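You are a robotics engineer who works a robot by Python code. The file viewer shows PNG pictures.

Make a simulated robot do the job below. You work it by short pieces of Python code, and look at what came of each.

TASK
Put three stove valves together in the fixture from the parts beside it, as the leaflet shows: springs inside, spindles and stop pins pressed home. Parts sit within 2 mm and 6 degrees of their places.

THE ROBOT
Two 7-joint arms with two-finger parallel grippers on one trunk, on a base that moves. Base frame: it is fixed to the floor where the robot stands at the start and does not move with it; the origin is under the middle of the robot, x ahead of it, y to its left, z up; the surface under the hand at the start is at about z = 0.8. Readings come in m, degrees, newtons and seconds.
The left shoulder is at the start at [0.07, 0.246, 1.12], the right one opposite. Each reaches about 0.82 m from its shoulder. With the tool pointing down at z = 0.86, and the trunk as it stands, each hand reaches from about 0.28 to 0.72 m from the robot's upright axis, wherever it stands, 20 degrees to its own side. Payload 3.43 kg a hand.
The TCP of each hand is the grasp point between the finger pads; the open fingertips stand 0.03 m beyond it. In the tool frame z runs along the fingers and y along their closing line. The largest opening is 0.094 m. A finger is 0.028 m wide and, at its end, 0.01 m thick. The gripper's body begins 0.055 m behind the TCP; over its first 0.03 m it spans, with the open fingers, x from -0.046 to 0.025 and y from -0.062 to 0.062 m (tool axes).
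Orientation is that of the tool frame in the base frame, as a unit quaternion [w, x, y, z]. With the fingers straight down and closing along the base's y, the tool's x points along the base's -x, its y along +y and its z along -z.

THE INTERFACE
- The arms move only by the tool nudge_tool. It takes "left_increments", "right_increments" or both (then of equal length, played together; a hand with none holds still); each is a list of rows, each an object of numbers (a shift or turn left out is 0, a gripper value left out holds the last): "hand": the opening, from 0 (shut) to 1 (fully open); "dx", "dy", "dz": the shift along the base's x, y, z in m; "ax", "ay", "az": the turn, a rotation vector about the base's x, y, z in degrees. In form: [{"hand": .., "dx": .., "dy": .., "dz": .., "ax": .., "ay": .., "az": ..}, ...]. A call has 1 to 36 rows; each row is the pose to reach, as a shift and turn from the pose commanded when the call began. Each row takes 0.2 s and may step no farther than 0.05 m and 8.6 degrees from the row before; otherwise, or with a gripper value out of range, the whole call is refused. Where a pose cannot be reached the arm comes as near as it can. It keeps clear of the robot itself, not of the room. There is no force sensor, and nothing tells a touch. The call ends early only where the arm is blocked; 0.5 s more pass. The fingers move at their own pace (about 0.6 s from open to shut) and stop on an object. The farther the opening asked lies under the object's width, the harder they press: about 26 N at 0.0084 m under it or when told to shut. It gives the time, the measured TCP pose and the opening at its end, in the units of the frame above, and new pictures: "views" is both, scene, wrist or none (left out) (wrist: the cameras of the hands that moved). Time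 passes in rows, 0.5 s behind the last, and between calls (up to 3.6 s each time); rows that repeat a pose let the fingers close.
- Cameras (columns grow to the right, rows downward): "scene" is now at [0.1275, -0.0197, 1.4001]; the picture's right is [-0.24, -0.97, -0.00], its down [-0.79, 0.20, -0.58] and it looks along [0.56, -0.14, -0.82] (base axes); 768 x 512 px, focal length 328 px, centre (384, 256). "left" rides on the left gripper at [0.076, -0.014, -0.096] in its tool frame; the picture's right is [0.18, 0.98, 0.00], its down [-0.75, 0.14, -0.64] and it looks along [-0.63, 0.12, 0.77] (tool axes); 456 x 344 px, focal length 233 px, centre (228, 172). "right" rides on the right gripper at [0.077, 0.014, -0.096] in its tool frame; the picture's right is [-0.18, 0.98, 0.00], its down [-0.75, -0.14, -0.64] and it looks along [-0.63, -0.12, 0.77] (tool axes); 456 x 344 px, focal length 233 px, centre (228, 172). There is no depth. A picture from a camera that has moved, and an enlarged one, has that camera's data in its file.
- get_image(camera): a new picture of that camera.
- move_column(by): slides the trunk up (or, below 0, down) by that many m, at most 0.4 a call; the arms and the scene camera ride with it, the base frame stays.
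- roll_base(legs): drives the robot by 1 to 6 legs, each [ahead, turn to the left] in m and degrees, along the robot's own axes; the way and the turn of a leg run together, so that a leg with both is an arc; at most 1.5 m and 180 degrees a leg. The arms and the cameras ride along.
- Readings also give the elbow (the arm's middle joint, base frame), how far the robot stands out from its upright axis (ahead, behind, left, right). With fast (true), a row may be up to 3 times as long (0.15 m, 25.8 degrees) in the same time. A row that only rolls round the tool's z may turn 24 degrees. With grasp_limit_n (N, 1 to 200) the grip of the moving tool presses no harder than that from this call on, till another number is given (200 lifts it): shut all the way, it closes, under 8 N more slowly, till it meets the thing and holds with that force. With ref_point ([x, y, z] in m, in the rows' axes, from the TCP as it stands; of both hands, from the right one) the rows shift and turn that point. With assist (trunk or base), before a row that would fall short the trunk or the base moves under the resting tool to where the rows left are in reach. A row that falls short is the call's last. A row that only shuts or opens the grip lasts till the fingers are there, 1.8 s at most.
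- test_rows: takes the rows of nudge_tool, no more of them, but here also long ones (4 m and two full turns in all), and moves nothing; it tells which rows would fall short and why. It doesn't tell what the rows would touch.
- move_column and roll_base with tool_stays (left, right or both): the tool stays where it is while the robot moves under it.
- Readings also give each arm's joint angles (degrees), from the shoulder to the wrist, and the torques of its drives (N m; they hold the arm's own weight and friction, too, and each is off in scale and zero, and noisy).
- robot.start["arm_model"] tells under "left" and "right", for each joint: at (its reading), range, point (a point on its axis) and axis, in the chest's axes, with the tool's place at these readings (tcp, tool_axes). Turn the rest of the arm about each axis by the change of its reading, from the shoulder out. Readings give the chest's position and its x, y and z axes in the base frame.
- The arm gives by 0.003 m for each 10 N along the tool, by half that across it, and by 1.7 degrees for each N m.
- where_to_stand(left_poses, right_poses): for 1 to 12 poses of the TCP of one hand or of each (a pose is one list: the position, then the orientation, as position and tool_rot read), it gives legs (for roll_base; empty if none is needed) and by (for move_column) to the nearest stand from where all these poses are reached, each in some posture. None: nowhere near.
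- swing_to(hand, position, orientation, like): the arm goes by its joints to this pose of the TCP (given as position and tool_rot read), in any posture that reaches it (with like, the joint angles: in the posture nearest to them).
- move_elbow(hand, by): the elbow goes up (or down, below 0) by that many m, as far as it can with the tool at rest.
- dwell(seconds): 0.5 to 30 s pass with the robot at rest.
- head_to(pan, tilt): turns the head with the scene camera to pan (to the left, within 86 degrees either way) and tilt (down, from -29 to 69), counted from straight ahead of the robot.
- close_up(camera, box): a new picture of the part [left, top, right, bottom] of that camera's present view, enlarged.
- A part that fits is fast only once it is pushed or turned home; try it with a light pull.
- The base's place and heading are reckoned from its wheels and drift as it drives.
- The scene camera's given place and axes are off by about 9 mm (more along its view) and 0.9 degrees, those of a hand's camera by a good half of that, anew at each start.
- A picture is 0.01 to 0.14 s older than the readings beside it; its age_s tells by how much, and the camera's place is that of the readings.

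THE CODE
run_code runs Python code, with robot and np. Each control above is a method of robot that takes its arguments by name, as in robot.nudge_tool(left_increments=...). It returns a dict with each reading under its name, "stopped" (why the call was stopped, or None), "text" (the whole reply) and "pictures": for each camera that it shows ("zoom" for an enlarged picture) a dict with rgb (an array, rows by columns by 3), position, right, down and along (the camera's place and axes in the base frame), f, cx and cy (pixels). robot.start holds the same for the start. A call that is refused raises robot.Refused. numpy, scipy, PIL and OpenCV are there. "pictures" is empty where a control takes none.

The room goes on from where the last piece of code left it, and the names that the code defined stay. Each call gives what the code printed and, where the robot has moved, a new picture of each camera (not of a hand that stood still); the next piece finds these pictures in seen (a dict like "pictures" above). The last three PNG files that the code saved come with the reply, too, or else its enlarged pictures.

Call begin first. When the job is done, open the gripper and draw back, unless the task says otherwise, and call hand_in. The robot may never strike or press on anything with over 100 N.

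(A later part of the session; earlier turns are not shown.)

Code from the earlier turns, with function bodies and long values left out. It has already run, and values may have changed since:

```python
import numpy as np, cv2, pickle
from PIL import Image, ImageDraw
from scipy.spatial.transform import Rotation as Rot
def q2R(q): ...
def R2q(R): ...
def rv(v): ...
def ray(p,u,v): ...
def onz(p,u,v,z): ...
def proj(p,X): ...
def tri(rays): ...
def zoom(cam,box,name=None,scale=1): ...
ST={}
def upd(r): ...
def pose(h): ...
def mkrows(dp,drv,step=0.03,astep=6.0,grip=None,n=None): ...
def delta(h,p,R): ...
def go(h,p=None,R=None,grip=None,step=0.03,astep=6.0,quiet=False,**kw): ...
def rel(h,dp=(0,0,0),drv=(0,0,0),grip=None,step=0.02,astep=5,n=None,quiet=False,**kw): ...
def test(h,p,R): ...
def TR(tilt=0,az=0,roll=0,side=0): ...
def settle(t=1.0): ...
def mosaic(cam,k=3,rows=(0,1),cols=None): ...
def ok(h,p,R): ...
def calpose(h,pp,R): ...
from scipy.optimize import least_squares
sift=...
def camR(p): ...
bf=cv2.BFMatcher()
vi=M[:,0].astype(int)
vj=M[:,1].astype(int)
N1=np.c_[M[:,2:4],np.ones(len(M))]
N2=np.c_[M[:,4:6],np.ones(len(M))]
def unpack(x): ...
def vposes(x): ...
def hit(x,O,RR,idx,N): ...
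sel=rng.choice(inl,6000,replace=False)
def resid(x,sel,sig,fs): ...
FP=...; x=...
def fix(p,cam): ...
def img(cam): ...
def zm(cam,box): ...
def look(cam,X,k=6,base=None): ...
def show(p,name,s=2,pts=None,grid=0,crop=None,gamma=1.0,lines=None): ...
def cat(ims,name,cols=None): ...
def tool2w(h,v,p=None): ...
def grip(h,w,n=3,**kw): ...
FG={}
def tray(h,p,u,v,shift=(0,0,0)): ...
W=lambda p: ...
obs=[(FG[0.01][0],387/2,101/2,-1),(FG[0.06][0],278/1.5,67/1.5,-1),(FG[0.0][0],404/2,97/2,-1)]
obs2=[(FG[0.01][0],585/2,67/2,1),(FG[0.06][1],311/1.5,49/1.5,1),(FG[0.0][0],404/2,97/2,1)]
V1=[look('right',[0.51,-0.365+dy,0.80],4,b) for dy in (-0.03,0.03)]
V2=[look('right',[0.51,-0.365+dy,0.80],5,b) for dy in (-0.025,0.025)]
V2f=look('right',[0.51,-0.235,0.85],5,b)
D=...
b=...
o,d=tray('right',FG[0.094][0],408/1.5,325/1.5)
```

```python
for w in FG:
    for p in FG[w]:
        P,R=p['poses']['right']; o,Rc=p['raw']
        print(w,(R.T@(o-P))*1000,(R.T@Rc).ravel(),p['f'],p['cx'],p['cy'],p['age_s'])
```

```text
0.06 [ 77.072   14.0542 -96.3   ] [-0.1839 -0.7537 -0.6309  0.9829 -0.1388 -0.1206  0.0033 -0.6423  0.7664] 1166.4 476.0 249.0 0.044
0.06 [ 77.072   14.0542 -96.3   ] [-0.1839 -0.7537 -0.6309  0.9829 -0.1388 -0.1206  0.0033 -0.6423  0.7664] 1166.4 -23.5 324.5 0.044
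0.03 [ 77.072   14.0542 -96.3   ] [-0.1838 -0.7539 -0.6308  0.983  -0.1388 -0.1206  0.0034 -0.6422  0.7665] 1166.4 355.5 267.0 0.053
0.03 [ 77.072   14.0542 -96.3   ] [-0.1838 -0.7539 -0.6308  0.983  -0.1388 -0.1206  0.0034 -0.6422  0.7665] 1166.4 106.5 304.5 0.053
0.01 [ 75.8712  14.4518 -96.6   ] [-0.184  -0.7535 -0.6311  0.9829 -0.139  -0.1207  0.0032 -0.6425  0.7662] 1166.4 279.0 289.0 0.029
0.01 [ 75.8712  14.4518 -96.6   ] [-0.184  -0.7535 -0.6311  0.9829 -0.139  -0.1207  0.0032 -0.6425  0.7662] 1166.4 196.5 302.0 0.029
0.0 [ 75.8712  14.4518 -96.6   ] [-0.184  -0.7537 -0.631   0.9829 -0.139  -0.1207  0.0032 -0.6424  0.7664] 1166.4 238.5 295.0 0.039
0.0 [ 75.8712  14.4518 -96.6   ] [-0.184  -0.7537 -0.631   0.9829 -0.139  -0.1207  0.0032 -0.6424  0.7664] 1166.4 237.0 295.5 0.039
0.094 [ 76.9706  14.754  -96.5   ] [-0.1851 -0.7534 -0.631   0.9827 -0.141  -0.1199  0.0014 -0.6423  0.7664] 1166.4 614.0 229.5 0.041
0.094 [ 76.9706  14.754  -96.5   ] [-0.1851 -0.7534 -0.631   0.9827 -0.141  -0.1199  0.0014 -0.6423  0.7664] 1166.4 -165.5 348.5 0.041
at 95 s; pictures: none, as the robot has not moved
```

```python
for w in FG:
    p=FG[w][0]; print(w,p['poses']['right'][0],p['raw'][0])
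for i in range(4):
    r=settle(0.5); b=img('right'); P,R=pose('right'); print(P,ST['right_tool_rot'],b['raw'][0],R.T@(b['raw'][0]-P)*1000, ST['chest position'],ST['robot x, y, heading'])
r=upd(robot.nudge_tool(right_increments=[dict(dx=0)],views='wrist')); p=r['pictures']['right'];P,R=pose('right'); print(P,p['position'],R.T@(np.array(p['position'])-P)*1000)
b=img('right'); print(b['raw'][0])
print(r['text'])
```

```text
0.06 [ 0.5011 -0.3785  0.9791] [ 0.424  -0.3646  1.0754]
0.03 [ 0.5012 -0.3785  0.9789] [ 0.4241 -0.3646  1.0752]
0.01 [ 0.5007 -0.3792  0.9804] [ 0.4248 -0.3649  1.077 ]
0.0 [ 0.5008 -0.3792  0.9803] [ 0.4249 -0.3649  1.0769]
0.094 [ 0.5019 -0.3602  0.8995] [ 0.4249 -0.3456  0.996 ]
[ 0.5019 -0.3602  0.8995] [0.0, -0.001, 1.0, 0.0] [ 0.4249 -0.3456  0.9961] [ 76.9706  14.754  -96.6   ] [0.001, -0.0007, 1.119] [-0.0021, 0.0004, -0.0]
[ 0.5019 -0.3602  0.8995] [0.0, -0.001, 1.0, 0.0] [ 0.4249 -0.3456  0.996 ] [ 76.9706  14.754  -96.5   ] [0.001, -0.0007, 1.119] [-0.0021, 0.0004, -0.0]
[ 0.5019 -0.3602  0.8995] [0.0, -0.001, 1.0, 0.0] [ 0.4249 -0.3456  0.996 ] [ 76.9706  14.754  -96.5   ] [0.001, -0.0007, 1.119] [-0.0021, 0.0004, -0.0]
[ 0.5019 -0.3602  0.8995] [0.0, -0.001, 1.0, 0.0] [ 0.4249 -0.3456  0.996 ] [ 76.9706  14.754  -96.5   ] [0.001, -0.0007, 1.119] [-0.0021, 0.0004, -0.0]
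[ 0.5019 -0.3602  0.8995] [ 0.4249 -0.3456  0.996 ] [ 76.9706  14.754  -96.5   ]
[ 0.4249 -0.3456  0.996 ]
clock: 97.3
left_position: [0.4507, 0.1826, 1.1036]
left_tool_rot: [0.088, 0.087, 0.992, 0.008]
left_width: 0.0942
left_joint angles: [111.7, 52.9, 94.8, 114.0, -34.4, -124.2, 95.8]
left_joint torques: [11.5, 0.61, 7.49, -3.74, -0.11, 0.05, -0.06]
left_elbow: [0.2522, 0.457, 1.1934]
right_position: [0.5019, -0.3602, 0.8995]
right_tool_rot: [0.0, -0.001, 1.0, 0.0]
right_width: 0.0939
right_joint angles: [137.0, -5.9, -22.7, 100.2, 41.9, -51.2, -21.3]
right_joint torques: [21.2, -1.16, -2.9, -6.88, -0.01, -0.07, -0.05]
right_elbow: [0.284, -0.2281, 1.3128]
right joints allow a turn about the tool's z of: [130.0, -220.0]
trunk travel left (down, up): [-0.7, 0.14]
robot x, y, heading: [-0.0021, 0.0004, -0.0]
stands out: [0.557, 0.272, 0.526, 0.422]
chest position: [0.001, -0.0007, 1.119]
chest axes: [[1.0, 0.0, -0.0001], [0.0, 1.0, 0.0], [0.0001, 0.0, 1.0]]
head pan, tilt: [-14.2, 54.7]
at 97 s; pictures: scene
```

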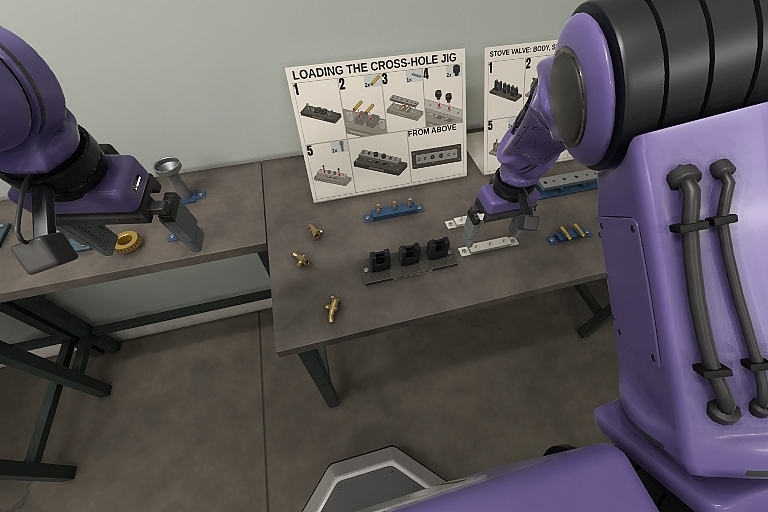

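```python
def feats(p,mask=None):
    g=cv2.cvtColor(p['rgb'],cv2.COLOR_RGB2GRAY); kp,d=sift.detectAndCompute(g,mask)
    return np.array([[k.pt[0]+.5-p['cx'],k.pt[1]+.5-p['cy']] for k in kp])/p['f'],d
def cmp(p,q):
    a,da=feats(p);b,db=feats(q)
    mm=[x for x,y in bf.knnMatch(da,db,k=2) if x.distance<0.7*y.distance]
    d=np.array([b[x.trainIdx]-a[x.queryIdx] for x in mm]); d=d[np.linalg.norm(d,axis=1)<0.02]
    return len(d),np.median(d,0)*1000 if len(d) else None
for a,b in ((0.06,0.03),(0.03,0.01),(0.01,0.0),(0.06,0.01)):
    print(a,b,cmp(FG[a][1],FG[b][1]))
# repeatability test with commanded moves
X0=[0.51,-0.365,0.80]
ref=look('right',X0,3); box=[152,80,304,195]; ref=zm('right',box)
for d in ([0.01,0,0],[0,0.01,0],[0,0,0.01],[-0.01,-0.01,0.01]):
    rel('right',d,quiet=True); rel('right',-np.array(d),quiet=True); settle(0.5); q=zm('right',box)
    print(d,pose('right')[0],q['raw'][0],cmp(ref,q))
```

```text
0.06 0.03 (4, array([ 0.4682, -0.1344]))
0.03 0.01 (0, None)
0.01 0.0 (0, None)
0.06 0.01 (2, array([-9.4278, -0.3611]))
[0.01, 0, 0] [ 0.5007 -0.3603  0.8979] [ 0.4238 -0.3447  0.995 ] (25, array([2.4872, 6.8953]))
[0, 0.01, 0] [ 0.5    -0.3608  0.8996] [ 0.4235 -0.345   0.9953] (23, array([ 2.6711, 10.8135]))
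[0, 0, 0.01] [ 0.4993 -0.3603  0.8987] [ 0.424  -0.3448  0.995 ] (29, array([1.3656, 9.9133]))
[-0.01, -0.01, 0.01] [ 0.4987 -0.3627  0.8998] [ 0.4231 -0.3478  0.9956] (21, array([12.6929,  8.4815]))
at 105 s; pictures: scene, 297_zoom.png, 301_zoom.png, 305_zoom.png
```

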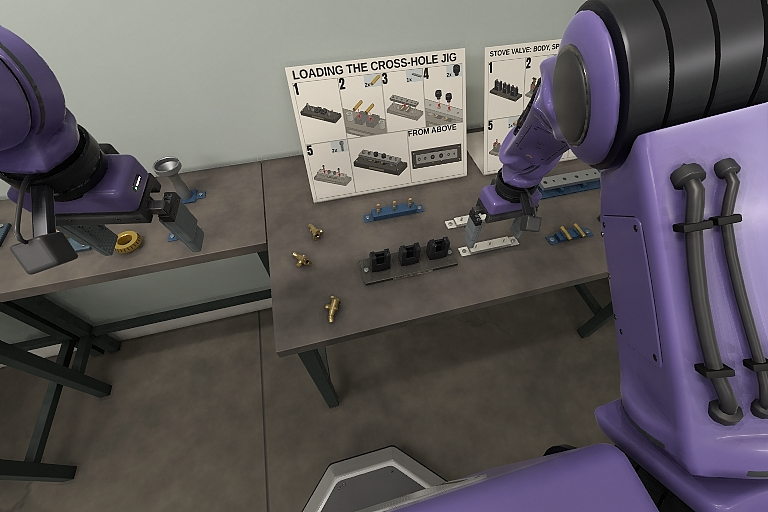

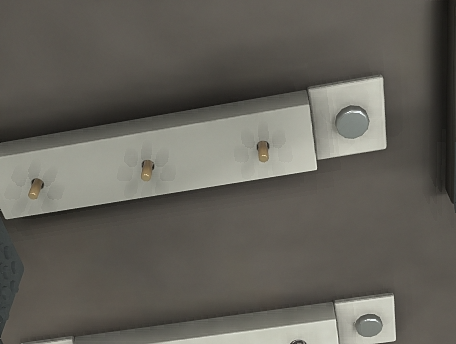

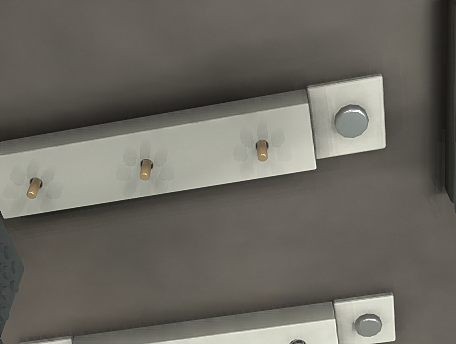

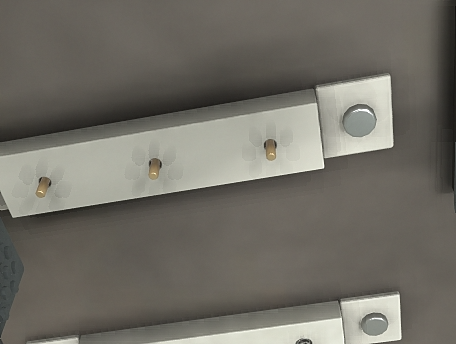

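```python
def shift(p,q):
    a=cv2.cvtColor(p['rgb'],cv2.COLOR_RGB2GRAY).astype(np.float32); b=cv2.cvtColor(q['rgb'],cv2.COLOR_RGB2GRAY).astype(np.float32)
    m=70; t=a[m:-m,m:-m]; r=cv2.matchTemplate(b,t,cv2.TM_CCOEFF_NORMED); j,i=np.unravel_index(r.argmax(),r.shape)
    def sub(l,c,rr): return 0.5*(l-rr)/(l-2*c+rr)
    try: dx=sub(r[j,i-1],r[j,i],r[j,i+1]); dy=sub(r[j-1,i],r[j,i],r[j+1,i])
    except: dx=dy=0
    return np.array([i+dx-m,j+dy-m])
box=[215,95,291,152]
def mm(p,q):
    s=shift(p,q); c=np.array([228,172.]); a=onz(p,*c,0.8); b=onz(p,*(c+s),0.8); return (-(b-a)[:2]*1000).round(2)
ref=zm('right',box)
for t in range(2):
    settle(2); print('dwell',mm(ref,zm('right',box)))
cum=np.zeros(3)
for d in [(0,.5,0)]*5+[(0,-.5,0)]*5+[(.5,0,0)]*4+[(-.5,0,0)]*4+[(0,0,0)]*2:
    cum+=d; rel('right',np.array(d)/1000,quiet=True); q=zm('right',box)
    print(cum,mm(ref,q),((pose('right')[0]-ref['poses']['right'][0])*1000).round(1),((q['raw'][0]-ref['raw'][0])*1000).round(1),ST['right_tool_rot'],ST['clock'])
```

```text
dwell [-0.05 -0.06]
dwell [-0.05 -0.06]
[0.  0.5 0. ] [0.15 0.72] [ 1.4  1.4 -1.2] [-0.9  0.1 -0.7] [-0.001, 0.0, 1.0, -0.001] 109.6
[0. 1. 0.] [0.49 1.78] [ 1.8  2.6 -0.1] [-0.1  1.9 -0.3] [-0.001, 0.0, 1.0, -0.001] 110.1
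[0.  1.5 0. ] [0.82 2.9 ] [ 1.9  2.8 -0.9] [ 1.5  2.8 -0.1] [-0.001, 0.0, 1.0, -0.001] 110.6
[0. 2. 0.] [0.94 3.27] [ 2.  3. -1.] [ 1.6  3.  -0.1] [-0.001, 0.0, 1.0, -0.001] 110.8
[0.  2.5 0. ] [0.92 3.24] [ 2.  3. -1.] [ 1.6  3.  -0.1] [-0.001, 0.0, 1.0, -0.001] 111.2
[0. 2. 0.] [0.31 3.53] [ 1.5  3.1 -1.3] [ 1.1  3.1 -0.4] [-0.001, 0.0, 1.0, -0.001] 112.0
[0.  1.5 0. ] [0.32 3.55] [ 1.6  3.3 -1.4] [ 1.1  3.2 -0.5] [-0.001, 0.0, 1.0, -0.001] 112.3
[0. 1. 0.] [0.18 2.87] [ 1.3  4.3 -0.7] [ 1.   2.5 -0.6] [-0.001, 0.0, 1.0, -0.001] 112.8
[0.  0.5 0. ] [-0.05  1.84] [ 1.6  2.4 -0.2] [-0.2  1.4 -0.1] [-0.001, 0.0, 1.0, -0.001] 113.2
[0. 0. 0.] [-0.08  1.53] [ 1.6  2.1 -0.2] [-0.2  1.2 -0.1] [-0.001, 0.0, 1.0, -0.001] 113.4
[0.5 0.  0. ] [-0.1   1.62] [ 1.6  2.2 -0.2] [-0.2  1.3 -0.1] [-0.001, 0.0, 1.0, -0.001] 113.7
[1. 0. 0.] [-0.07  1.64] [ 1.6  2.2 -0.2] [-0.2  1.3 -0.1] [-0.001, 0.0, 1.0, -0.001] 114.0
[1.5 0.  0. ] [0.76 1.46] [ 3.8  1.4 -1. ] [ 1.4  1.7 -0.5] [-0.001, 0.0, 1.0, -0.001] 114.5
[2. 0. 0.] [1.08 2.16] [ 2.9  2.7 -1.3] [ 1.1  2.7 -1.1] [-0.001, 0.0, 1.0, -0.001] 114.9
[1.5 0.  0. ] [1.63 2.52] [ 2.   2.8 -1.3] [ 1.1  1.7 -0.8] [-0.001, 0.0, 1.0, -0.001] 115.5
[1. 0. 0.] [1.81 2.51] [ 2.   2.8 -1.1] [ 1.2  1.7 -0.6] [-0.001, 0.0, 1.0, -0.001] 115.7
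[0.5 0.  0. ] [1.05 2.71] [ 0.9  4.4 -0.6] [ 0.1  3.2 -1.6] [-0.001, 0.0, 1.0, -0.001] 116.2
[0. 0. 0.] [0.86 2.03] [ 2.2  1.7 -0.1] [ 0.1  1.  -0.8] [-0.001, 0.0, 1.0, -0.001] 116.6
[0. 0. 0.] [0.79 1.69] [ 2.2  1.5 -0.1] [ 0.   0.8 -0.9] [-0.001, 0.0, 1.0, -0.001] 116.8
[0. 0. 0.] [0.75 1.73] [ 2.2  1.5 -0.2] [ 0.   0.8 -0.9] [-0.001, 0.0, 1.0, -0.001] 117.1
at 117 s; pictures: scene, 347_zoom.png, 349_zoom.png, 351_zoom.png
```

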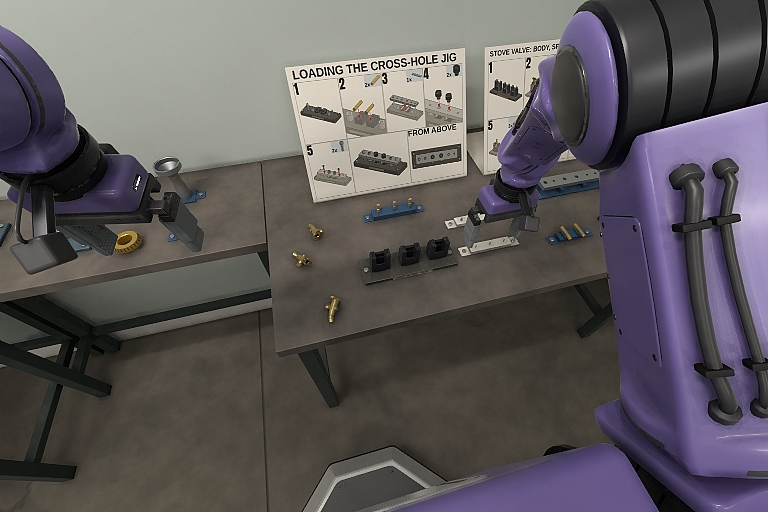

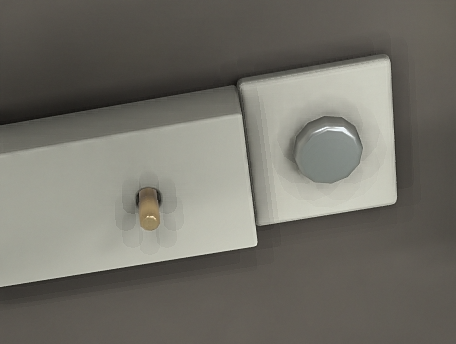

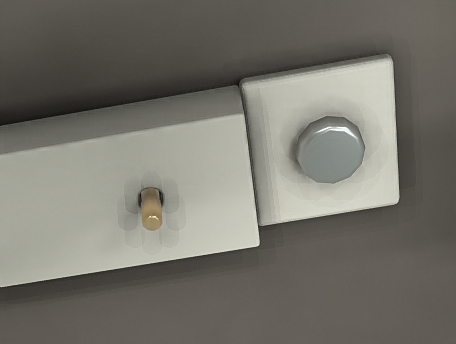

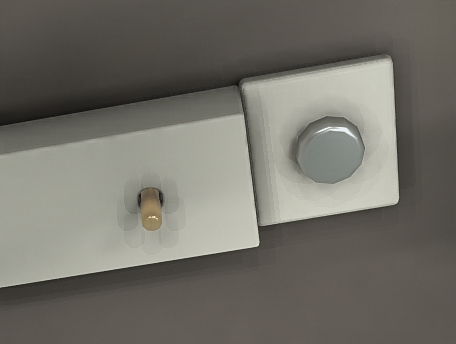

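```python
def rows(h,L,**kw):
    rr=[]
    for d in L:
        e=dict(dx=d[0]/1000,dy=d[1]/1000,dz=d[2]/1000)
        rr.append({k:float(v) for k,v in e.items()})
    return upd(robot.nudge_tool(**{h+'_increments':rr},**kw))
ref=zm('right',box)
def rep(tag):
    q=zm('right',box); print(tag,mm(ref,q),((pose('right')[0]-ref['poses']['right'][0])*1000).round(1),((q['raw'][0]-ref['raw'][0])*1000).round(1),ST['right_joint angles'],ST['clock'])
for i in range(6):
    rows('right',[(-6,0,0),(-6,0,0),(-4,0,0),(-2,0,0),(0,0,0),(0,0,0)]); settle(0.5); rep('same')
for i in range(4):
    rows('right',[(-6,.3,0),(-6,.3,0),(-4,.3,0),(-2,.3,0),(0,.3,0),(0,.3,0)]); settle(0.5); rep('y+.3')
for i in range(4):
    rows('right',[(0,0,0)]*8); settle(0.5); rep('hold')
```

```text
same [-0.15  0.3 ] [-0.3  0.3  0.3] [-0.2  0.3  0.3] [137.2, -5.6, -22.5, 100.5, 41.4, -50.8, -21.3] 119.0
same [-0.23  0.08] [-0.3  0.1  0.1] [-0.2  0.1  0.1] [137.2, -5.5, -22.5, 100.5, 41.2, -50.7, -21.2] 121.1
same [-0.73 -0.1 ] [-0.5  0.  -0.4] [-0.4 -0.1 -0.4] [137.2, -5.3, -22.4, 100.5, 41.0, -50.6, -21.2] 122.9
same [-0.77  0.24] [-1.6  0.8 -1. ] [0.2 0.6 0.8] [137.3, -5.3, -22.3, 100.6, 40.9, -50.6, -21.1] 124.7
same [-0.16  0.  ] [-1.4  1.7 -1.6] [ 1.8  1.4 -0.2] [136.9, -5.9, -22.8, 100.4, 42.1, -50.9, -21.7] 126.6
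same [-2.12 -0.4 ] [-2.8  1.2 -2.2] [-1.2  0.6 -0.4] [137.1, -5.8, -22.8, 100.8, 41.9, -50.6, -21.9] 128.5
y+.3 [-0.54  0.09] [-1.2  1.1 -0.7] [ 0.8  0.9 -0.2] [137.1, -5.7, -22.7, 100.5, 41.8, -50.8, -21.6] 130.4
y+.3 [-1.28  0.6 ] [-1.6  1.  -1.8] [-0.9  1.5  1.3] [137.2, -5.7, -22.6, 100.7, 41.6, -50.6, -21.6] 132.1
y+.3 [-0.5   0.86] [-1.5  2.  -1.8] [0.6 2.  0.3] [137.2, -5.7, -22.5, 100.6, 41.5, -50.7, -21.3] 134.1
y+.3 [-0.97  2.37] [-1.1  2.7 -0.3] [1.4 4.2 0.9] [137.3, -5.8, -22.3, 100.8, 41.4, -50.6, -21.2] 136.0
hold [-0.96  2.35] [-1.1  2.7 -0.3] [1.3 4.2 1. ] [137.3, -5.7, -22.3, 100.8, 41.4, -50.6, -21.2] 138.2
hold [-0.96  2.37] [-1.1  2.7 -0.3] [1.3 4.2 1. ] [137.3, -5.8, -22.3, 100.8, 41.4, -50.6, -21.2] 140.4
hold [-0.97  2.36] [-1.1  2.7 -0.3] [1.3 4.2 1. ] [137.3, -5.7, -22.3, 100.8, 41.4, -50.6, -21.2] 142.6
hold [-0.97  2.35] [-1.1  2.7 -0.3] [1.3 4.2 1. ] [137.3, -5.7, -22.3, 100.8, 41.4, -50.6, -21.2] 144.8
at 145 s; pictures: scene, 389_zoom.png, 392_zoom.png, 395_zoom.png
```

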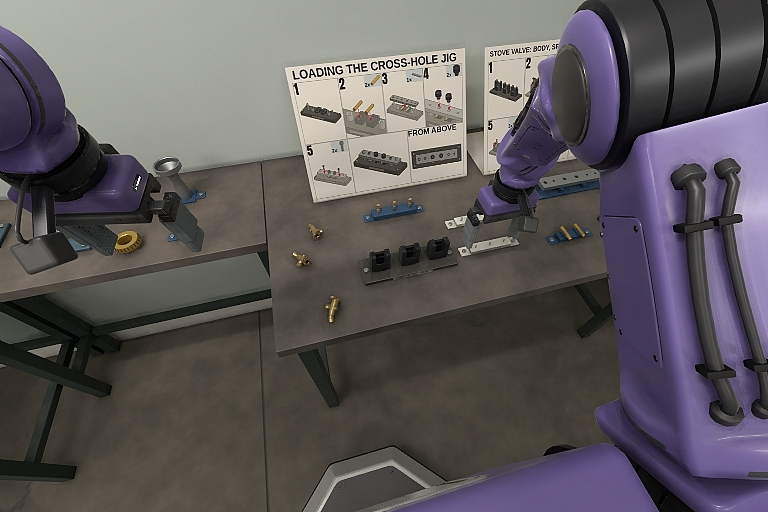

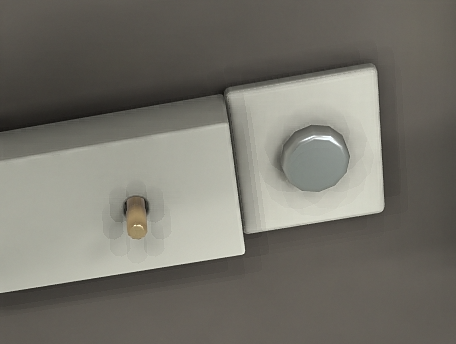

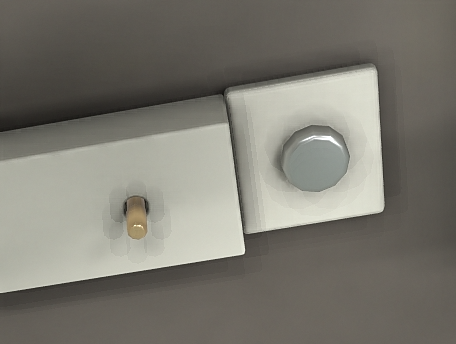

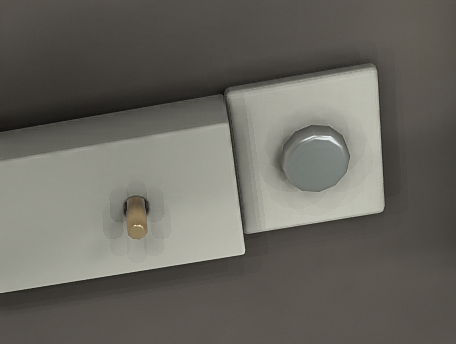

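```python
ref=zm('right',box); cum=np.zeros(3)
for d in [(0,-.3,0)]*6+[(0,.3,0)]*6+[(.3,0,0)]*6+[(-.3,0,0)]*6:
    cum+=d; rows('right',[d,d]); settle(0.6); q=zm('right',box)
    print(cum,mm(ref,q),((pose('right')[0]-ref['poses']['right'][0])*1000).round(1),ST['right_joint angles'],ST['clock'])
Image.new('RGB',(8,8)).save('a.png')
```

```text
[ 0.  -0.3  0. ] [-0.23 -1.05] [-0.7 -1.3 -1. ] [137.3, -5.6, -22.4, 100.8, 41.3, -50.6, -21.3] 145.9
[ 0.  -0.6  0. ] [-0.19 -1.02] [-0.7 -1.3 -0.9] [137.3, -5.6, -22.4, 100.8, 41.3, -50.6, -21.3] 147.0
[ 0.  -0.9  0. ] [-0.19 -1.02] [-0.7 -1.3 -0.9] [137.3, -5.6, -22.4, 100.8, 41.3, -50.6, -21.3] 148.1
[ 0.  -1.2  0. ] [-0.42 -2.06] [-1.2 -2.1 -0.6] [137.3, -5.5, -22.4, 100.7, 41.3, -50.5, -21.4] 149.2
[ 0.  -1.5  0. ] [-0.38 -2.01] [-1.1 -2.  -0.6] [137.3, -5.5, -22.4, 100.7, 41.3, -50.5, -21.4] 150.3
[ 0.  -1.8  0. ] [-0.63 -3.03] [-0.8 -2.7 -0.2] [137.2, -5.4, -22.5, 100.7, 41.2, -50.5, -21.5] 151.5
[ 0.  -1.5  0. ] [-0.58 -3.  ] [-0.8 -2.7 -0.2] [137.2, -5.4, -22.5, 100.7, 41.2, -50.5, -21.5] 152.5
[ 0.  -1.2  0. ] [-0.58 -3.  ] [-0.8 -2.7 -0.2] [137.2, -5.4, -22.5, 100.7, 41.2, -50.5, -21.5] 153.6
[ 0.  -0.9  0. ] [-0.32 -1.94] [-0.6 -2.7 -1.5] [137.2, -5.5, -22.4, 100.7, 41.3, -50.5, -21.4] 154.8
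[ 0.  -0.6  0. ] [-0.3  -1.95] [-0.6 -2.8 -1.4] [137.2, -5.5, -22.4, 100.7, 41.3, -50.5, -21.4] 155.8
[ 0.  -0.3  0. ] [-0.   -0.95] [-0.8 -0.6 -1.2] [137.2, -5.6, -22.3, 100.6, 41.3, -50.5, -21.2] 157.0
[0. 0. 0.] [-0.   -0.97] [-0.8 -0.6 -1.2] [137.2, -5.6, -22.3, 100.6, 41.3, -50.5, -21.2] 158.0
[0.3 0.  0. ] [-0.01 -0.97] [-0.8 -0.6 -1.2] [137.2, -5.6, -22.3, 100.6, 41.3, -50.5, -21.2] 159.1
[0.6 0.  0. ] [ 0.66 -0.89] [ 0.1 -1.5  0.2] [137.3, -5.6, -22.3, 100.6, 41.3, -50.7, -21.2] 160.2
[0.9 0.  0. ] [ 1.62 -1.2 ] [ 1.3 -0.3 -0.3] [137.1, -5.6, -22.4, 100.3, 41.3, -50.8, -21.0] 161.4
[1.2 0.  0. ] [ 1.66 -1.19] [ 1.3 -0.3 -0.2] [137.1, -5.6, -22.4, 100.3, 41.3, -50.8, -21.0] 162.4
[1.5 0.  0. ] [ 1.65 -1.18] [ 1.3 -0.3 -0.2] [137.1, -5.6, -22.4, 100.3, 41.3, -50.8, -21.0] 163.5
[1.8 0.  0. ] [ 2.61 -1.47] [ 3.  -1.7 -1. ] [136.9, -5.5, -22.4, 100.0, 41.2, -50.9, -20.9] 164.7
[1.5 0.  0. ] [ 1.71 -1.15] [ 1.5 -0.6 -0.7] [137.1, -5.5, -22.3, 100.3, 41.2, -50.8, -21.0] 165.7
[1.2 0.  0. ] [ 1.69 -1.17] [ 1.5 -0.6 -0.7] [137.1, -5.5, -22.3, 100.3, 41.2, -50.8, -21.0] 166.8
[0.9 0.  0. ] [ 1.69 -1.17] [ 1.5 -0.6 -0.7] [137.1, -5.5, -22.3, 100.3, 41.2, -50.8, -21.0] 167.9
[0.6 0.  0. ] [ 1.51 -0.94] [ 1.9 -1.6  0. ] [137.2, -5.6, -22.3, 100.4, 41.2, -50.8, -21.0] 169.2
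[0.3 0.  0. ] [ 1.51 -0.95] [ 2.  -1.6  0. ] [137.2, -5.6, -22.3, 100.4, 41.2, -50.8, -21.0] 170.3
[-0.  0.  0.] [ 0.64 -0.66] [1.4 0.4 0. ] [137.3, -5.6, -22.3, 100.6, 41.2, -50.6, -21.1] 171.5
at 171 s; pictures: scene, a.png
```

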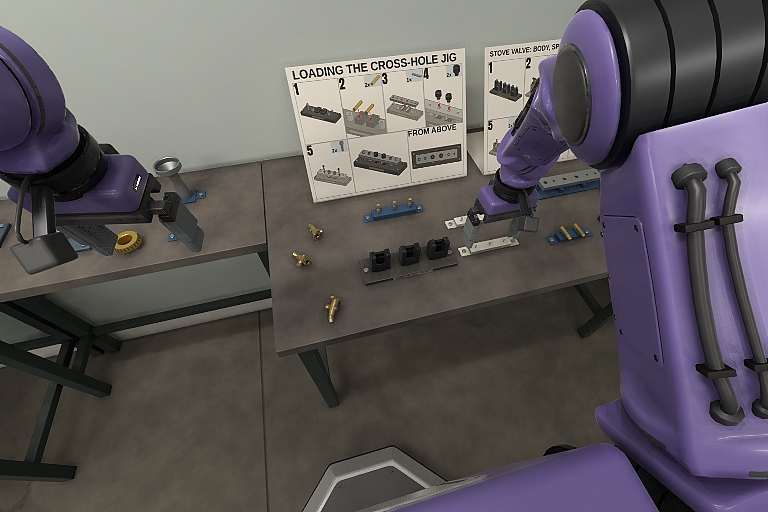

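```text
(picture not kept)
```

```python
def resid(x,sel,sig,fs):
    he,pl,pv=unpack(x); O,RR=vposes(x)
    e=(hit(x,O,RR,vi[sel],N1[sel])-hit(x,O,RR,vj[sel],N2[sel]))[:,1:]*1000
    w=1/np.sqrt(1+(e**2).sum(1)/fs**2)
    pri=np.r_[(pv/np.array([.6,.6,.6,SR,SR,SR])).ravel(),(he/np.array([8,8,8,1,1,1,FP,FP])).ravel()]
    return np.r_[(e*w[:,None]).ravel()/sig,pri]
FP=1e-3
for SR in (0.1,0.04,0.015):
    f=least_squares(resid,x,args=(sel,0.2,0.4),max_nfev=20); x=f.x
    he,pl,pv=unpack(x); C=np.linalg.inv(f.jac.T@f.jac)
    O,RR=vposes(x); e=np.linalg.norm(hit(x,O,RR,vi,N1)-hit(x,O,RR,vj,N2),axis=1)*1000
    print(SR,f.cost,np.percentile(e,[25,50,75]));print(he[:,:6]);print(np.sqrt(np.diag(C))[:24].reshape(3,8)[:,:6]);print(pl,pv.std(0))
```

```text
0.1 2437.596021351748 [0.1027 0.2028 0.422 ]
[[  1.4698  -3.1102   5.1611   0.0909   0.1056  -0.2298]
 [  0.1026   1.764   -1.9728   0.089   -0.2729  -0.2288]
 [  9.8687 -13.3405  16.5014   0.7953   0.585   -0.1478]]
[[0.2301 0.315  0.6277 0.0365 0.0398 0.0608]
 [0.2227 0.329  0.6428 0.0355 0.0438 0.0614]
 [0.9049 1.1745 1.5773 0.1207 0.1111 0.1153]]
[ 0.8155 -0.0067  0.5768] [0.6695 0.73   0.4903 0.0618 0.0634 0.0494]
0.04 2473.400276108493 [0.1024 0.2031 0.4246]
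[[  1.4127  -2.8738   4.6183   0.1032   0.0869  -0.1856]
 [  0.1703   1.8661  -2.5124   0.0721  -0.2951  -0.1816]
 [  9.9475 -12.7847  15.2189   0.8159   0.567   -0.099 ]]
[[0.2239 0.3035 0.6025 0.0202 0.0213 0.0372]
 [0.2158 0.3212 0.6183 0.0169 0.0229 0.0371]
 [0.885  1.15   1.5269 0.0764 0.0587 0.0566]]
[ 0.8155 -0.0067  0.5763] [0.6961 0.7603 0.5342 0.0515 0.0345 0.029 ]
0.015 2579.2503923772765 [0.1053 0.2056 0.4278]
[[  1.3968  -2.7481   4.4408   0.1123   0.0848  -0.1847]
 [  0.141    1.8923  -2.728    0.0649  -0.294   -0.1653]
 [ 10.023  -12.5415  14.7097   0.8233   0.5583  -0.0903]]
[[0.2188 0.2955 0.5862 0.014  0.0139 0.026 ]
 [0.212  0.3144 0.6022 0.01   0.0141 0.0262]
 [0.8817 1.1468 1.4945 0.0665 0.044  0.0342]]
[ 0.8155 -0.0066  0.5759] [0.7444 0.7968 0.6078 0.0385 0.0087 0.0171]
at 171 s; pictures: none, as the robot has not moved
```

```python
HE={'right':np.array([1.41,-2.85,4.55,0.105,0.087,-0.185]),'left':np.array([0.16,1.87,-2.55,0.07,-0.295,-0.178]),'scene':np.array([9.95,-12.7,15.1,0.817,0.565,-0.097])}
# camera in tool frame
Rraw={'right':np.array([[-0.1839,-0.7537,-0.6309],[0.9829,-0.1388,-0.1206],[0.0033,-0.6423,0.7664]])}
def orth(M):
    U,_,Vt=np.linalg.svd(M); return U@Vt
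LOG={'right':[],'left':[]}
CMD={h:list(pose(h)) for h in ('left','right')}
def logcam(h):
    p=robot.get_image(camera=h)['pictures'][h]; P,R=pose(h)
    LOG[h].append((R.T@(np.array(p['position'])-P),R.T@camR(p)))
def nud(h,L,trust=0.15,quiet=False,**kw):
    """L: list of (pos,R,grip) absolute poses"""
    p0,R0=CMD[h]; rr=[]
    for pp,R,g in L:
        dp=np.array(pp)-p0; dr=np.degrees(Rot.from_matrix(R@R0.T).as_rotvec())
        d=dict(dx=dp[0],dy=dp[1],dz=dp[2],ax=dr[0],ay=dr[1],az=dr[2])
        if g is not None: d['hand']=min(1,max(0,g/0.0942))
        rr.append({k:float(v) for k,v in d.items()})
    r=upd(robot.nudge_tool(**{h+'_increments':rr},**kw))
    CMD[h]=[np.array(L[-1][0],float),L[-1][1]]
    txt=r['text']
    if r['stopped'] or 'short' in txt:
        print('!!',r['stopped'],[l for l in txt.split('\n') if 'short' in l]); settle(0.5); CMD[h]=list(pose(h))
        raise RuntimeError('stopped/short')
    return r
def resync(h,k=0.3):
    P,R=pose(h); CMD[h][0]=CMD[h][0]+k*(P-CMD[h][0])
    CMD[h][1]=Rot.from_rotvec(k*Rot.from_matrix(R@CMD[h][1].T).as_rotvec()).as_matrix()@CMD[h][1]
def status(h):
    P,R=pose(h); print(h,'at',P,'meas-cmd mm',((P-CMD[h][0])*1000).round(1),'deg',np.degrees(Rot.from_matrix(R@CMD[h][1].T).as_rotvec()).round(2),'w',ST[h+'_width'],'q',ST[h+'_joint angles'],'elb z',ST[h+'_elbow'][2])
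def interp(p0,R0,p1,R1,step,astep,g=None,ref=None):
    dr=Rot.from_matrix(R1@R0.T).as_rotvec(); n=int(max(1,np.ceil(np.linalg.norm(p1-p0)/step),np.ceil(np.degrees(np.linalg.norm(dr))/astep)))
    out=[]
    for i in range(1,n+1):
        R=Rot.from_rotvec(dr*i/n).as_matrix()@R0
        if ref is None: p=p0+(p1-p0)*i/n
        else: p=(p0+R0@ref)*(1-i/n)+(p1+R1@ref)*i/n-R@ref
        out.append((p,R,g))
    return out
def mv(h,p=None,R=None,g=None,step=0.025,astep=6,wait=0.6,quiet=False,sync=0,check=True,ref=None,**kw):
    p0,R0=CMD[h]; p=p0 if p is None else np.array(p,float); R=R0 if R is None else R
    L=interp(p0,R0,p,R,step,astep,g,ref)
    if check and (np.linalg.norm(p-p0)>0.03 or len(L)>4):
        dp=p-p0; dr=np.degrees(Rot.from_matrix(R@R0.T).as_rotvec())
        t=robot.test_rows(**{h+'_increments':mkrows(dp,dr,n=1)})['text']
        if 'every row' not in t: raise RuntimeError(t)
    for i in range(0,len(L),36): r=nud(h,L[i:i+36],**kw)
    if wait: settle(wait)
    if not quiet: status(h)
    if sync: resync(h,sync)
def dm(h,d,**kw): mv(h,CMD[h][0]+np.array(d)/1000.,**kw)
def setgrip(h,w,n=2,**kw):
    nud(h,[(CMD[h][0],CMD[h][1],w)]*n,**kw); return ST[h+'_width']
mv('right',[0.50,-0.33,0.97],TR(0),sync=0.5); logcam('right')
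mv('right',[0.535,-0.20,0.955],TR(-20),sync=0.33); logcam('right')
b=img('right'); print(b['position'])
F1=[look('right',[0.513,y,0.85],4,b) for y in (-0.23,-0.173,-0.116)]
cat([show(p,None,1.5,gamma=0.5) for p in F1],'a.png',2)
```

```text
right at [ 0.4983 -0.333   0.969 ] meas-cmd mm [-1.7 -3.  -1. ] deg [ 0.23 -0.23  0.11] w 0.0939 q [147.2, -10.4, -21.6, 102.6, 42.4, -60.5, -14.0] elb z 1.3477
right at [ 0.5346 -0.1993  0.9552] meas-cmd mm [-0.4  0.7  0.2] deg [ 0.   -0.19 -0.  ] w 0.0939 q [132.0, -11.9, -6.4, 75.4, 41.5, -92.6, 24.5] elb z 1.2895
[ 0.4953 -0.1845  1.068 ]
at 176 s; pictures: scene, right, a.png
```

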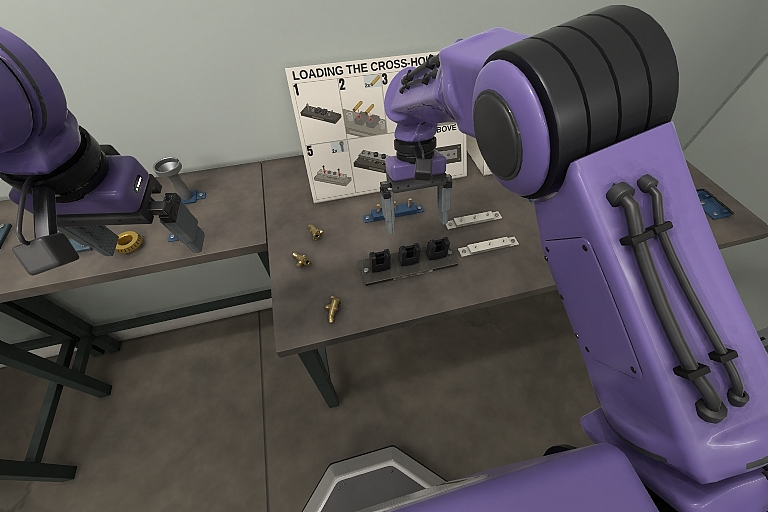

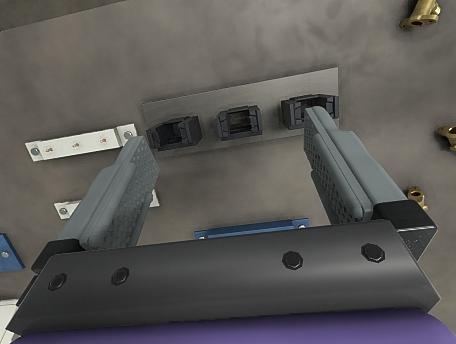

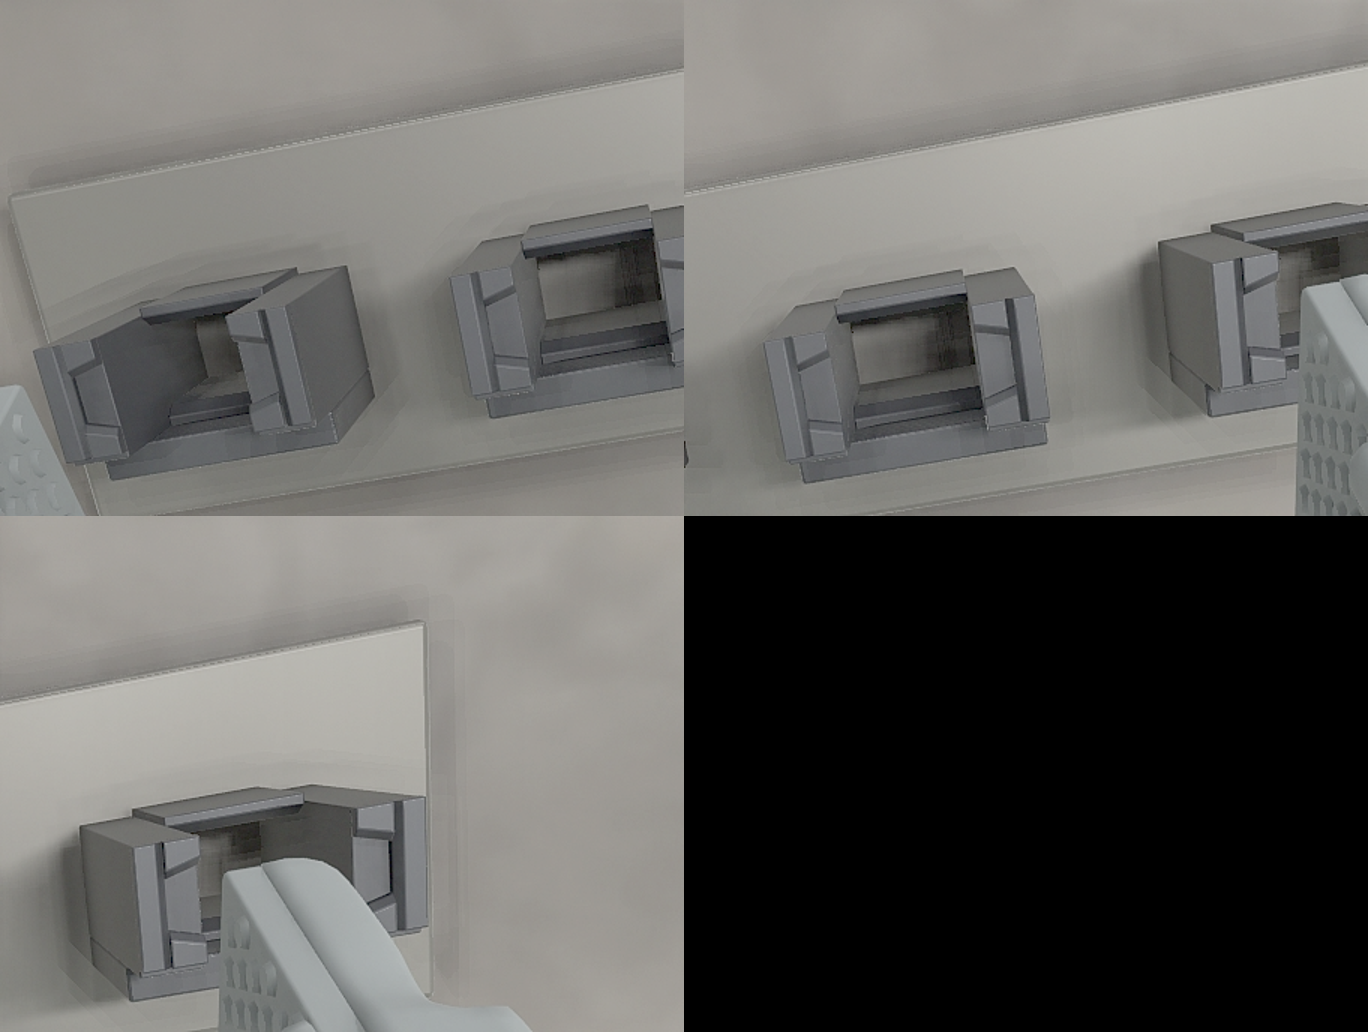

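```python
mv('right',[0.548,-0.19,0.915],TR(-20),sync=0.25); logcam('right')
b=img('right'); print(b['position'])
F2=[look('right',[0.513,y,0.85],5,b) for y in (-0.228,-0.173,-0.118)]
mv('right',[0.47,-0.18,0.93],TR(15),sync=0.2); logcam('right')
mv('right',[0.44,-0.185,0.905],TR(15),sync=0.2); logcam('right')
b=img('right'); print(b['position'])
F3=[look('right',[0.513,y,0.835],4,b) for y in (-0.228,-0.173,-0.118)]
show(F2[1],'a.png',2.5,gamma=0.5); show(F3[1],'b.png',2.5,gamma=0.5)
```

```text
right at [ 0.5492 -0.1899  0.9144] meas-cmd mm [ 1.2  0.1 -0.6] deg [0.02 0.15 0.11] w 0.0939 q [124.7, -12.2, -6.2, 69.7, 40.8, -90.5, 25.2] elb z 1.2572
[ 0.5082 -0.1742  1.0267]
right at [ 0.4681 -0.1791  0.9301] meas-cmd mm [-1.9  0.9  0.1] deg [ 0.13 -0.17 -0.1 ] w 0.0939 q [158.0, -12.3, 6.8, 122.5, 22.7, -22.9, 2.8] elb z 1.37
right at [ 0.4403 -0.1845  0.9043] meas-cmd mm [ 0.3  0.5 -0.7] deg [ 0.13 -0.17 -0.1 ] w 0.0939 q [157.1, -11.1, 7.9, 128.5, 21.2, -14.8, -0.2] elb z 1.3688
[ 0.3426 -0.1686  0.9713]
at 181 s; pictures: scene, right, a.png, b.png
```

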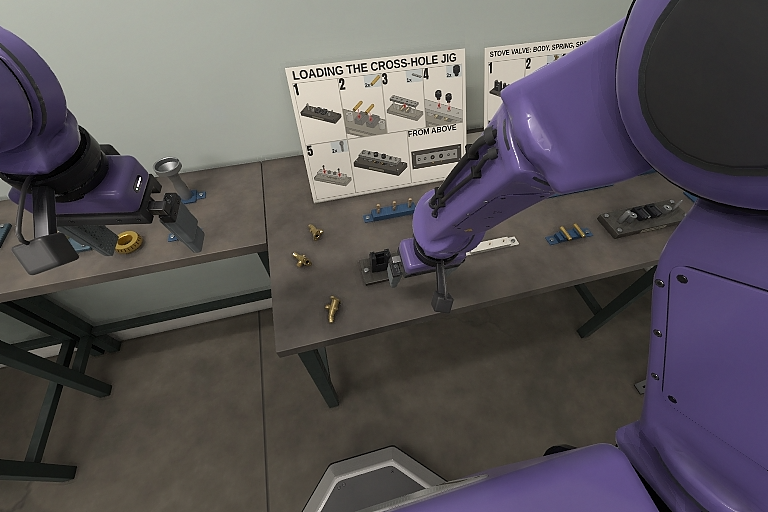

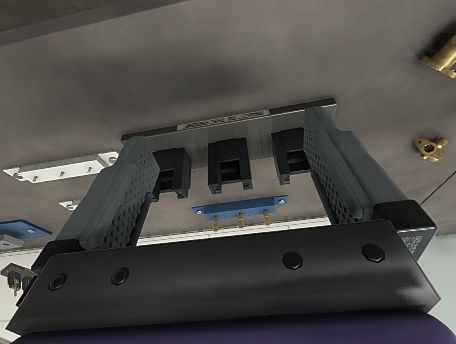

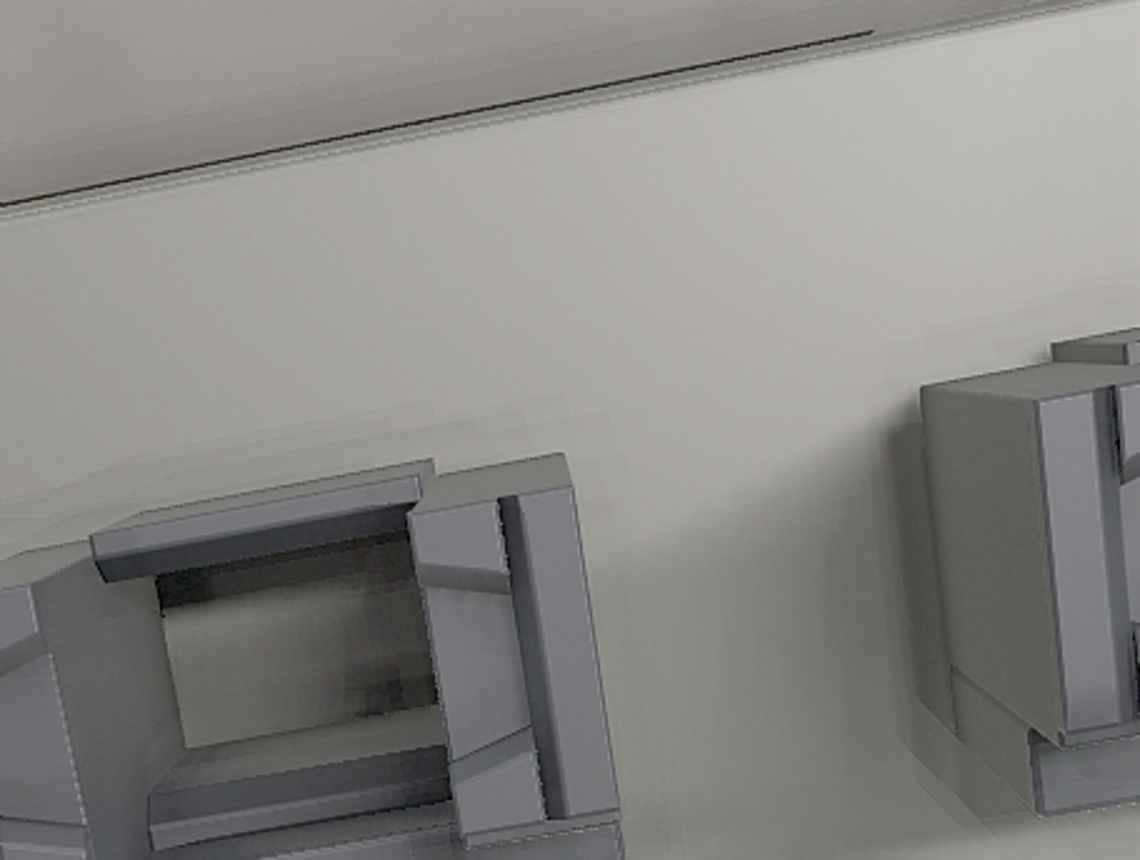

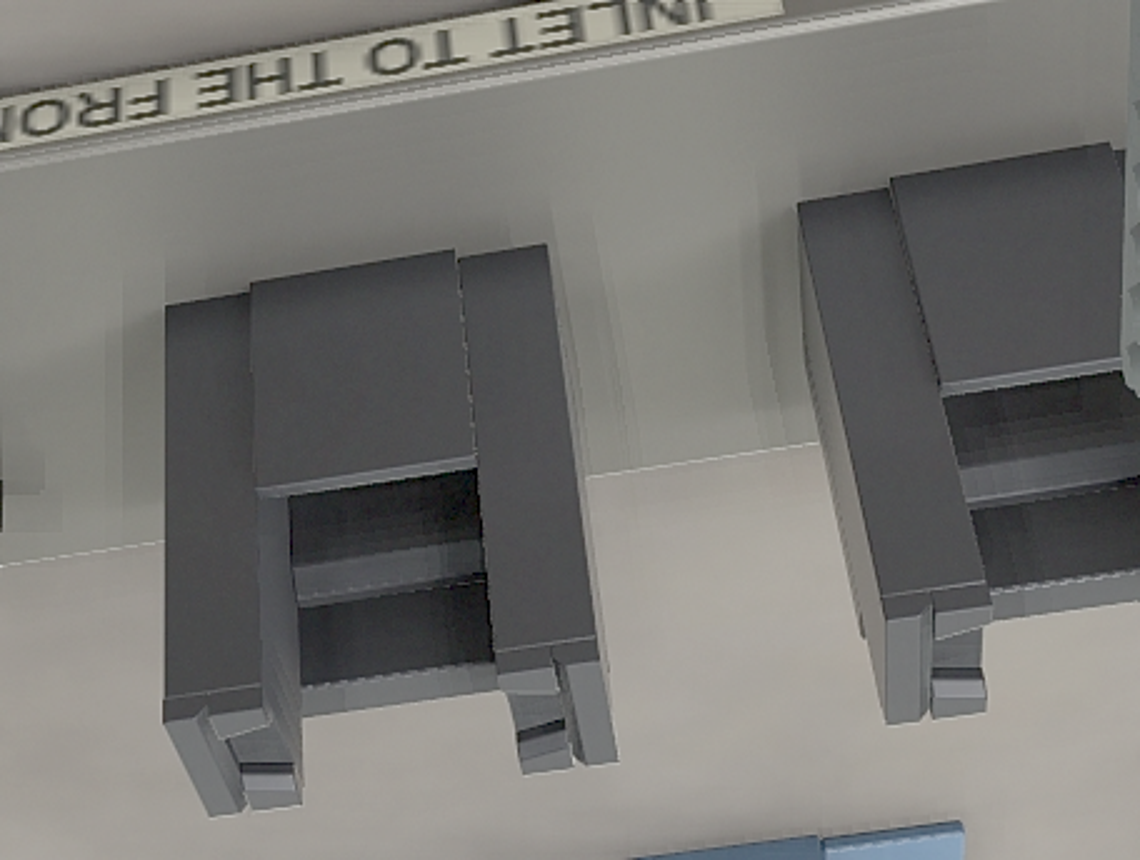

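```python
def T(*obs):
    X,res=tri([ray(p,u/s,v/s) for p,s,u,v in obs]); return X,np.round(np.array(res)*1000,2)
A=lambda u,v:(F1[1],1.5,u-684,v); B=lambda u,v:(F2[1],2.5,u,v); C=lambda u,v:(F3[1],2.5,u,v)
for n,o in dict(tf_p=(A(1034,293),B(572,486),C(597,655)),tf_m=(A(765,342),C(164,721)),tb_p=(A(1049,418),B(617,808),C(619,759)),tb_m=(A(785,460),C(209,814)),
  bf_p=(A(1018,268),B(565,453),C(547,244)),bf_m=(A(793,307),C(165,306)),fw_p=(A(964,279),B(417,475),C(474,456)),fw_m=(A(838,300),B(90,535),C(257,487)),
  L_tf_m=(A(1212,262),B(1037,401),C(886,617)),L_tb_m=(A(1221,389),B(1066,731),C(887,723)),inner_p=(A(969,304),B(411,514),C(500,671))).items():
    print(n,T(*o))
def onx(p,u,v,x):
    o,d=ray(p,u,v); return o+d*(x-o[0])/d[0]
def ony(p,u,v,y):
    o,d=ray(p,u,v); return o+d*(y-o[1])/d[1]
```

```text
tf_p (array([ 0.5165, -0.1732,  0.858 ]), array([0.87, 0.81, 0.1 ]))
tf_m (array([ 0.5178, -0.2129,  0.8577]), array([0.05, 0.05]))
tb_p (array([ 0.5345, -0.1731,  0.8582]), array([1.08, 1.08, 0.2 ]))
tb_m (array([ 0.5357, -0.2131,  0.8575]), array([0.12, 0.12]))
bf_p (array([ 0.5167, -0.1729,  0.8081]), array([1.23, 1.1 , 0.17]))
bf_m (array([ 0.518 , -0.2132,  0.8069]), array([0.24, 0.24]))
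fw_p (array([ 0.5151, -0.1824,  0.8348]), array([0.67, 0.68, 0.17]))
fw_m (array([ 0.5151, -0.2033,  0.8347]), array([0.69, 0.73, 0.15]))
L_tf_m (array([ 0.5164, -0.1478,  0.8582]), array([0.88, 0.82, 0.11]))
L_tb_m (array([ 0.5343, -0.1478,  0.8582]), array([1.06, 1.04, 0.12]))
inner_p (array([ 0.5165, -0.1822,  0.8582]), array([0.84, 0.82, 0.29]))
at 181 s; pictures: none, as the robot has not moved
```

```python
mv('right',[0.45,-0.30,1.02],TR(0),sync=0.2); logcam('right')
mv('right',[0.42,-0.45,1.05],TR(0),sync=0.2); logcam('right')
s=img('scene')
Bp=[onz(s,u,v,0.81) for u,v in ((315,232),(301,259),(333,309))]; print(Bp)
SB=[look('scene',X,12,s) for X in Bp]
mv('left',[0.46,0.05,1.0],TR(0),sync=0.5); logcam('left')
print(robot.move_elbow(hand='left',by=0.1)['left_elbow']); settle(0.5)
mv('left',[Bp[2][0]+0.01,Bp[2][1]+0.01,0.885],TR(-15),sync=0.33); logcam('left')
L1=look('left',Bp[2],3)
show(L1,'a.png',2); show(SB[2],'b.png',1.3)
```

```text
right at [ 0.4499 -0.3005  1.0217] meas-cmd mm [-0.1 -0.5  1.7] deg [ 0.   -0.    0.11] w 0.0939 q [165.3, -1.2, -9.5, 113.4, 20.9, -61.1, 4.7] elb z 1.3921
right at [ 0.4181 -0.4487  1.0492] meas-cmd mm [-1.9  1.3 -0.8] deg [-0.   -0.    0.11] w 0.0939 q [167.3, 8.2, -29.0, 107.1, 17.6, -67.8, -11.1] elb z 1.3937
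[array([ 0.6613, -0.0068,  0.81  ]), array([0.5916, 0.0328, 0.81  ]), array([ 0.4546, -0.0155,  0.81  ])]
left at [0.4576 0.05   0.9987] meas-cmd mm [-2.4 -0.  -1.3] deg [ 0.   -0.46 -0.11] w 0.0942 q [101.2, 29.2, 88.5, 102.5, -43.4, -111.8, 109.7] elb z 1.1716
[0.3029, 0.3342, 1.2713]
left at [ 0.4622 -0.0052  0.8828] meas-cmd mm [-2.4  0.3 -2.2] deg [-0.01  0.06 -0.11] w 0.0942 q [107.9, 7.7, 58.5, 81.8, -26.9, -86.7, 84.0] elb z 1.1916
at 193 s; pictures: scene, right, left, a.png, b.png
```

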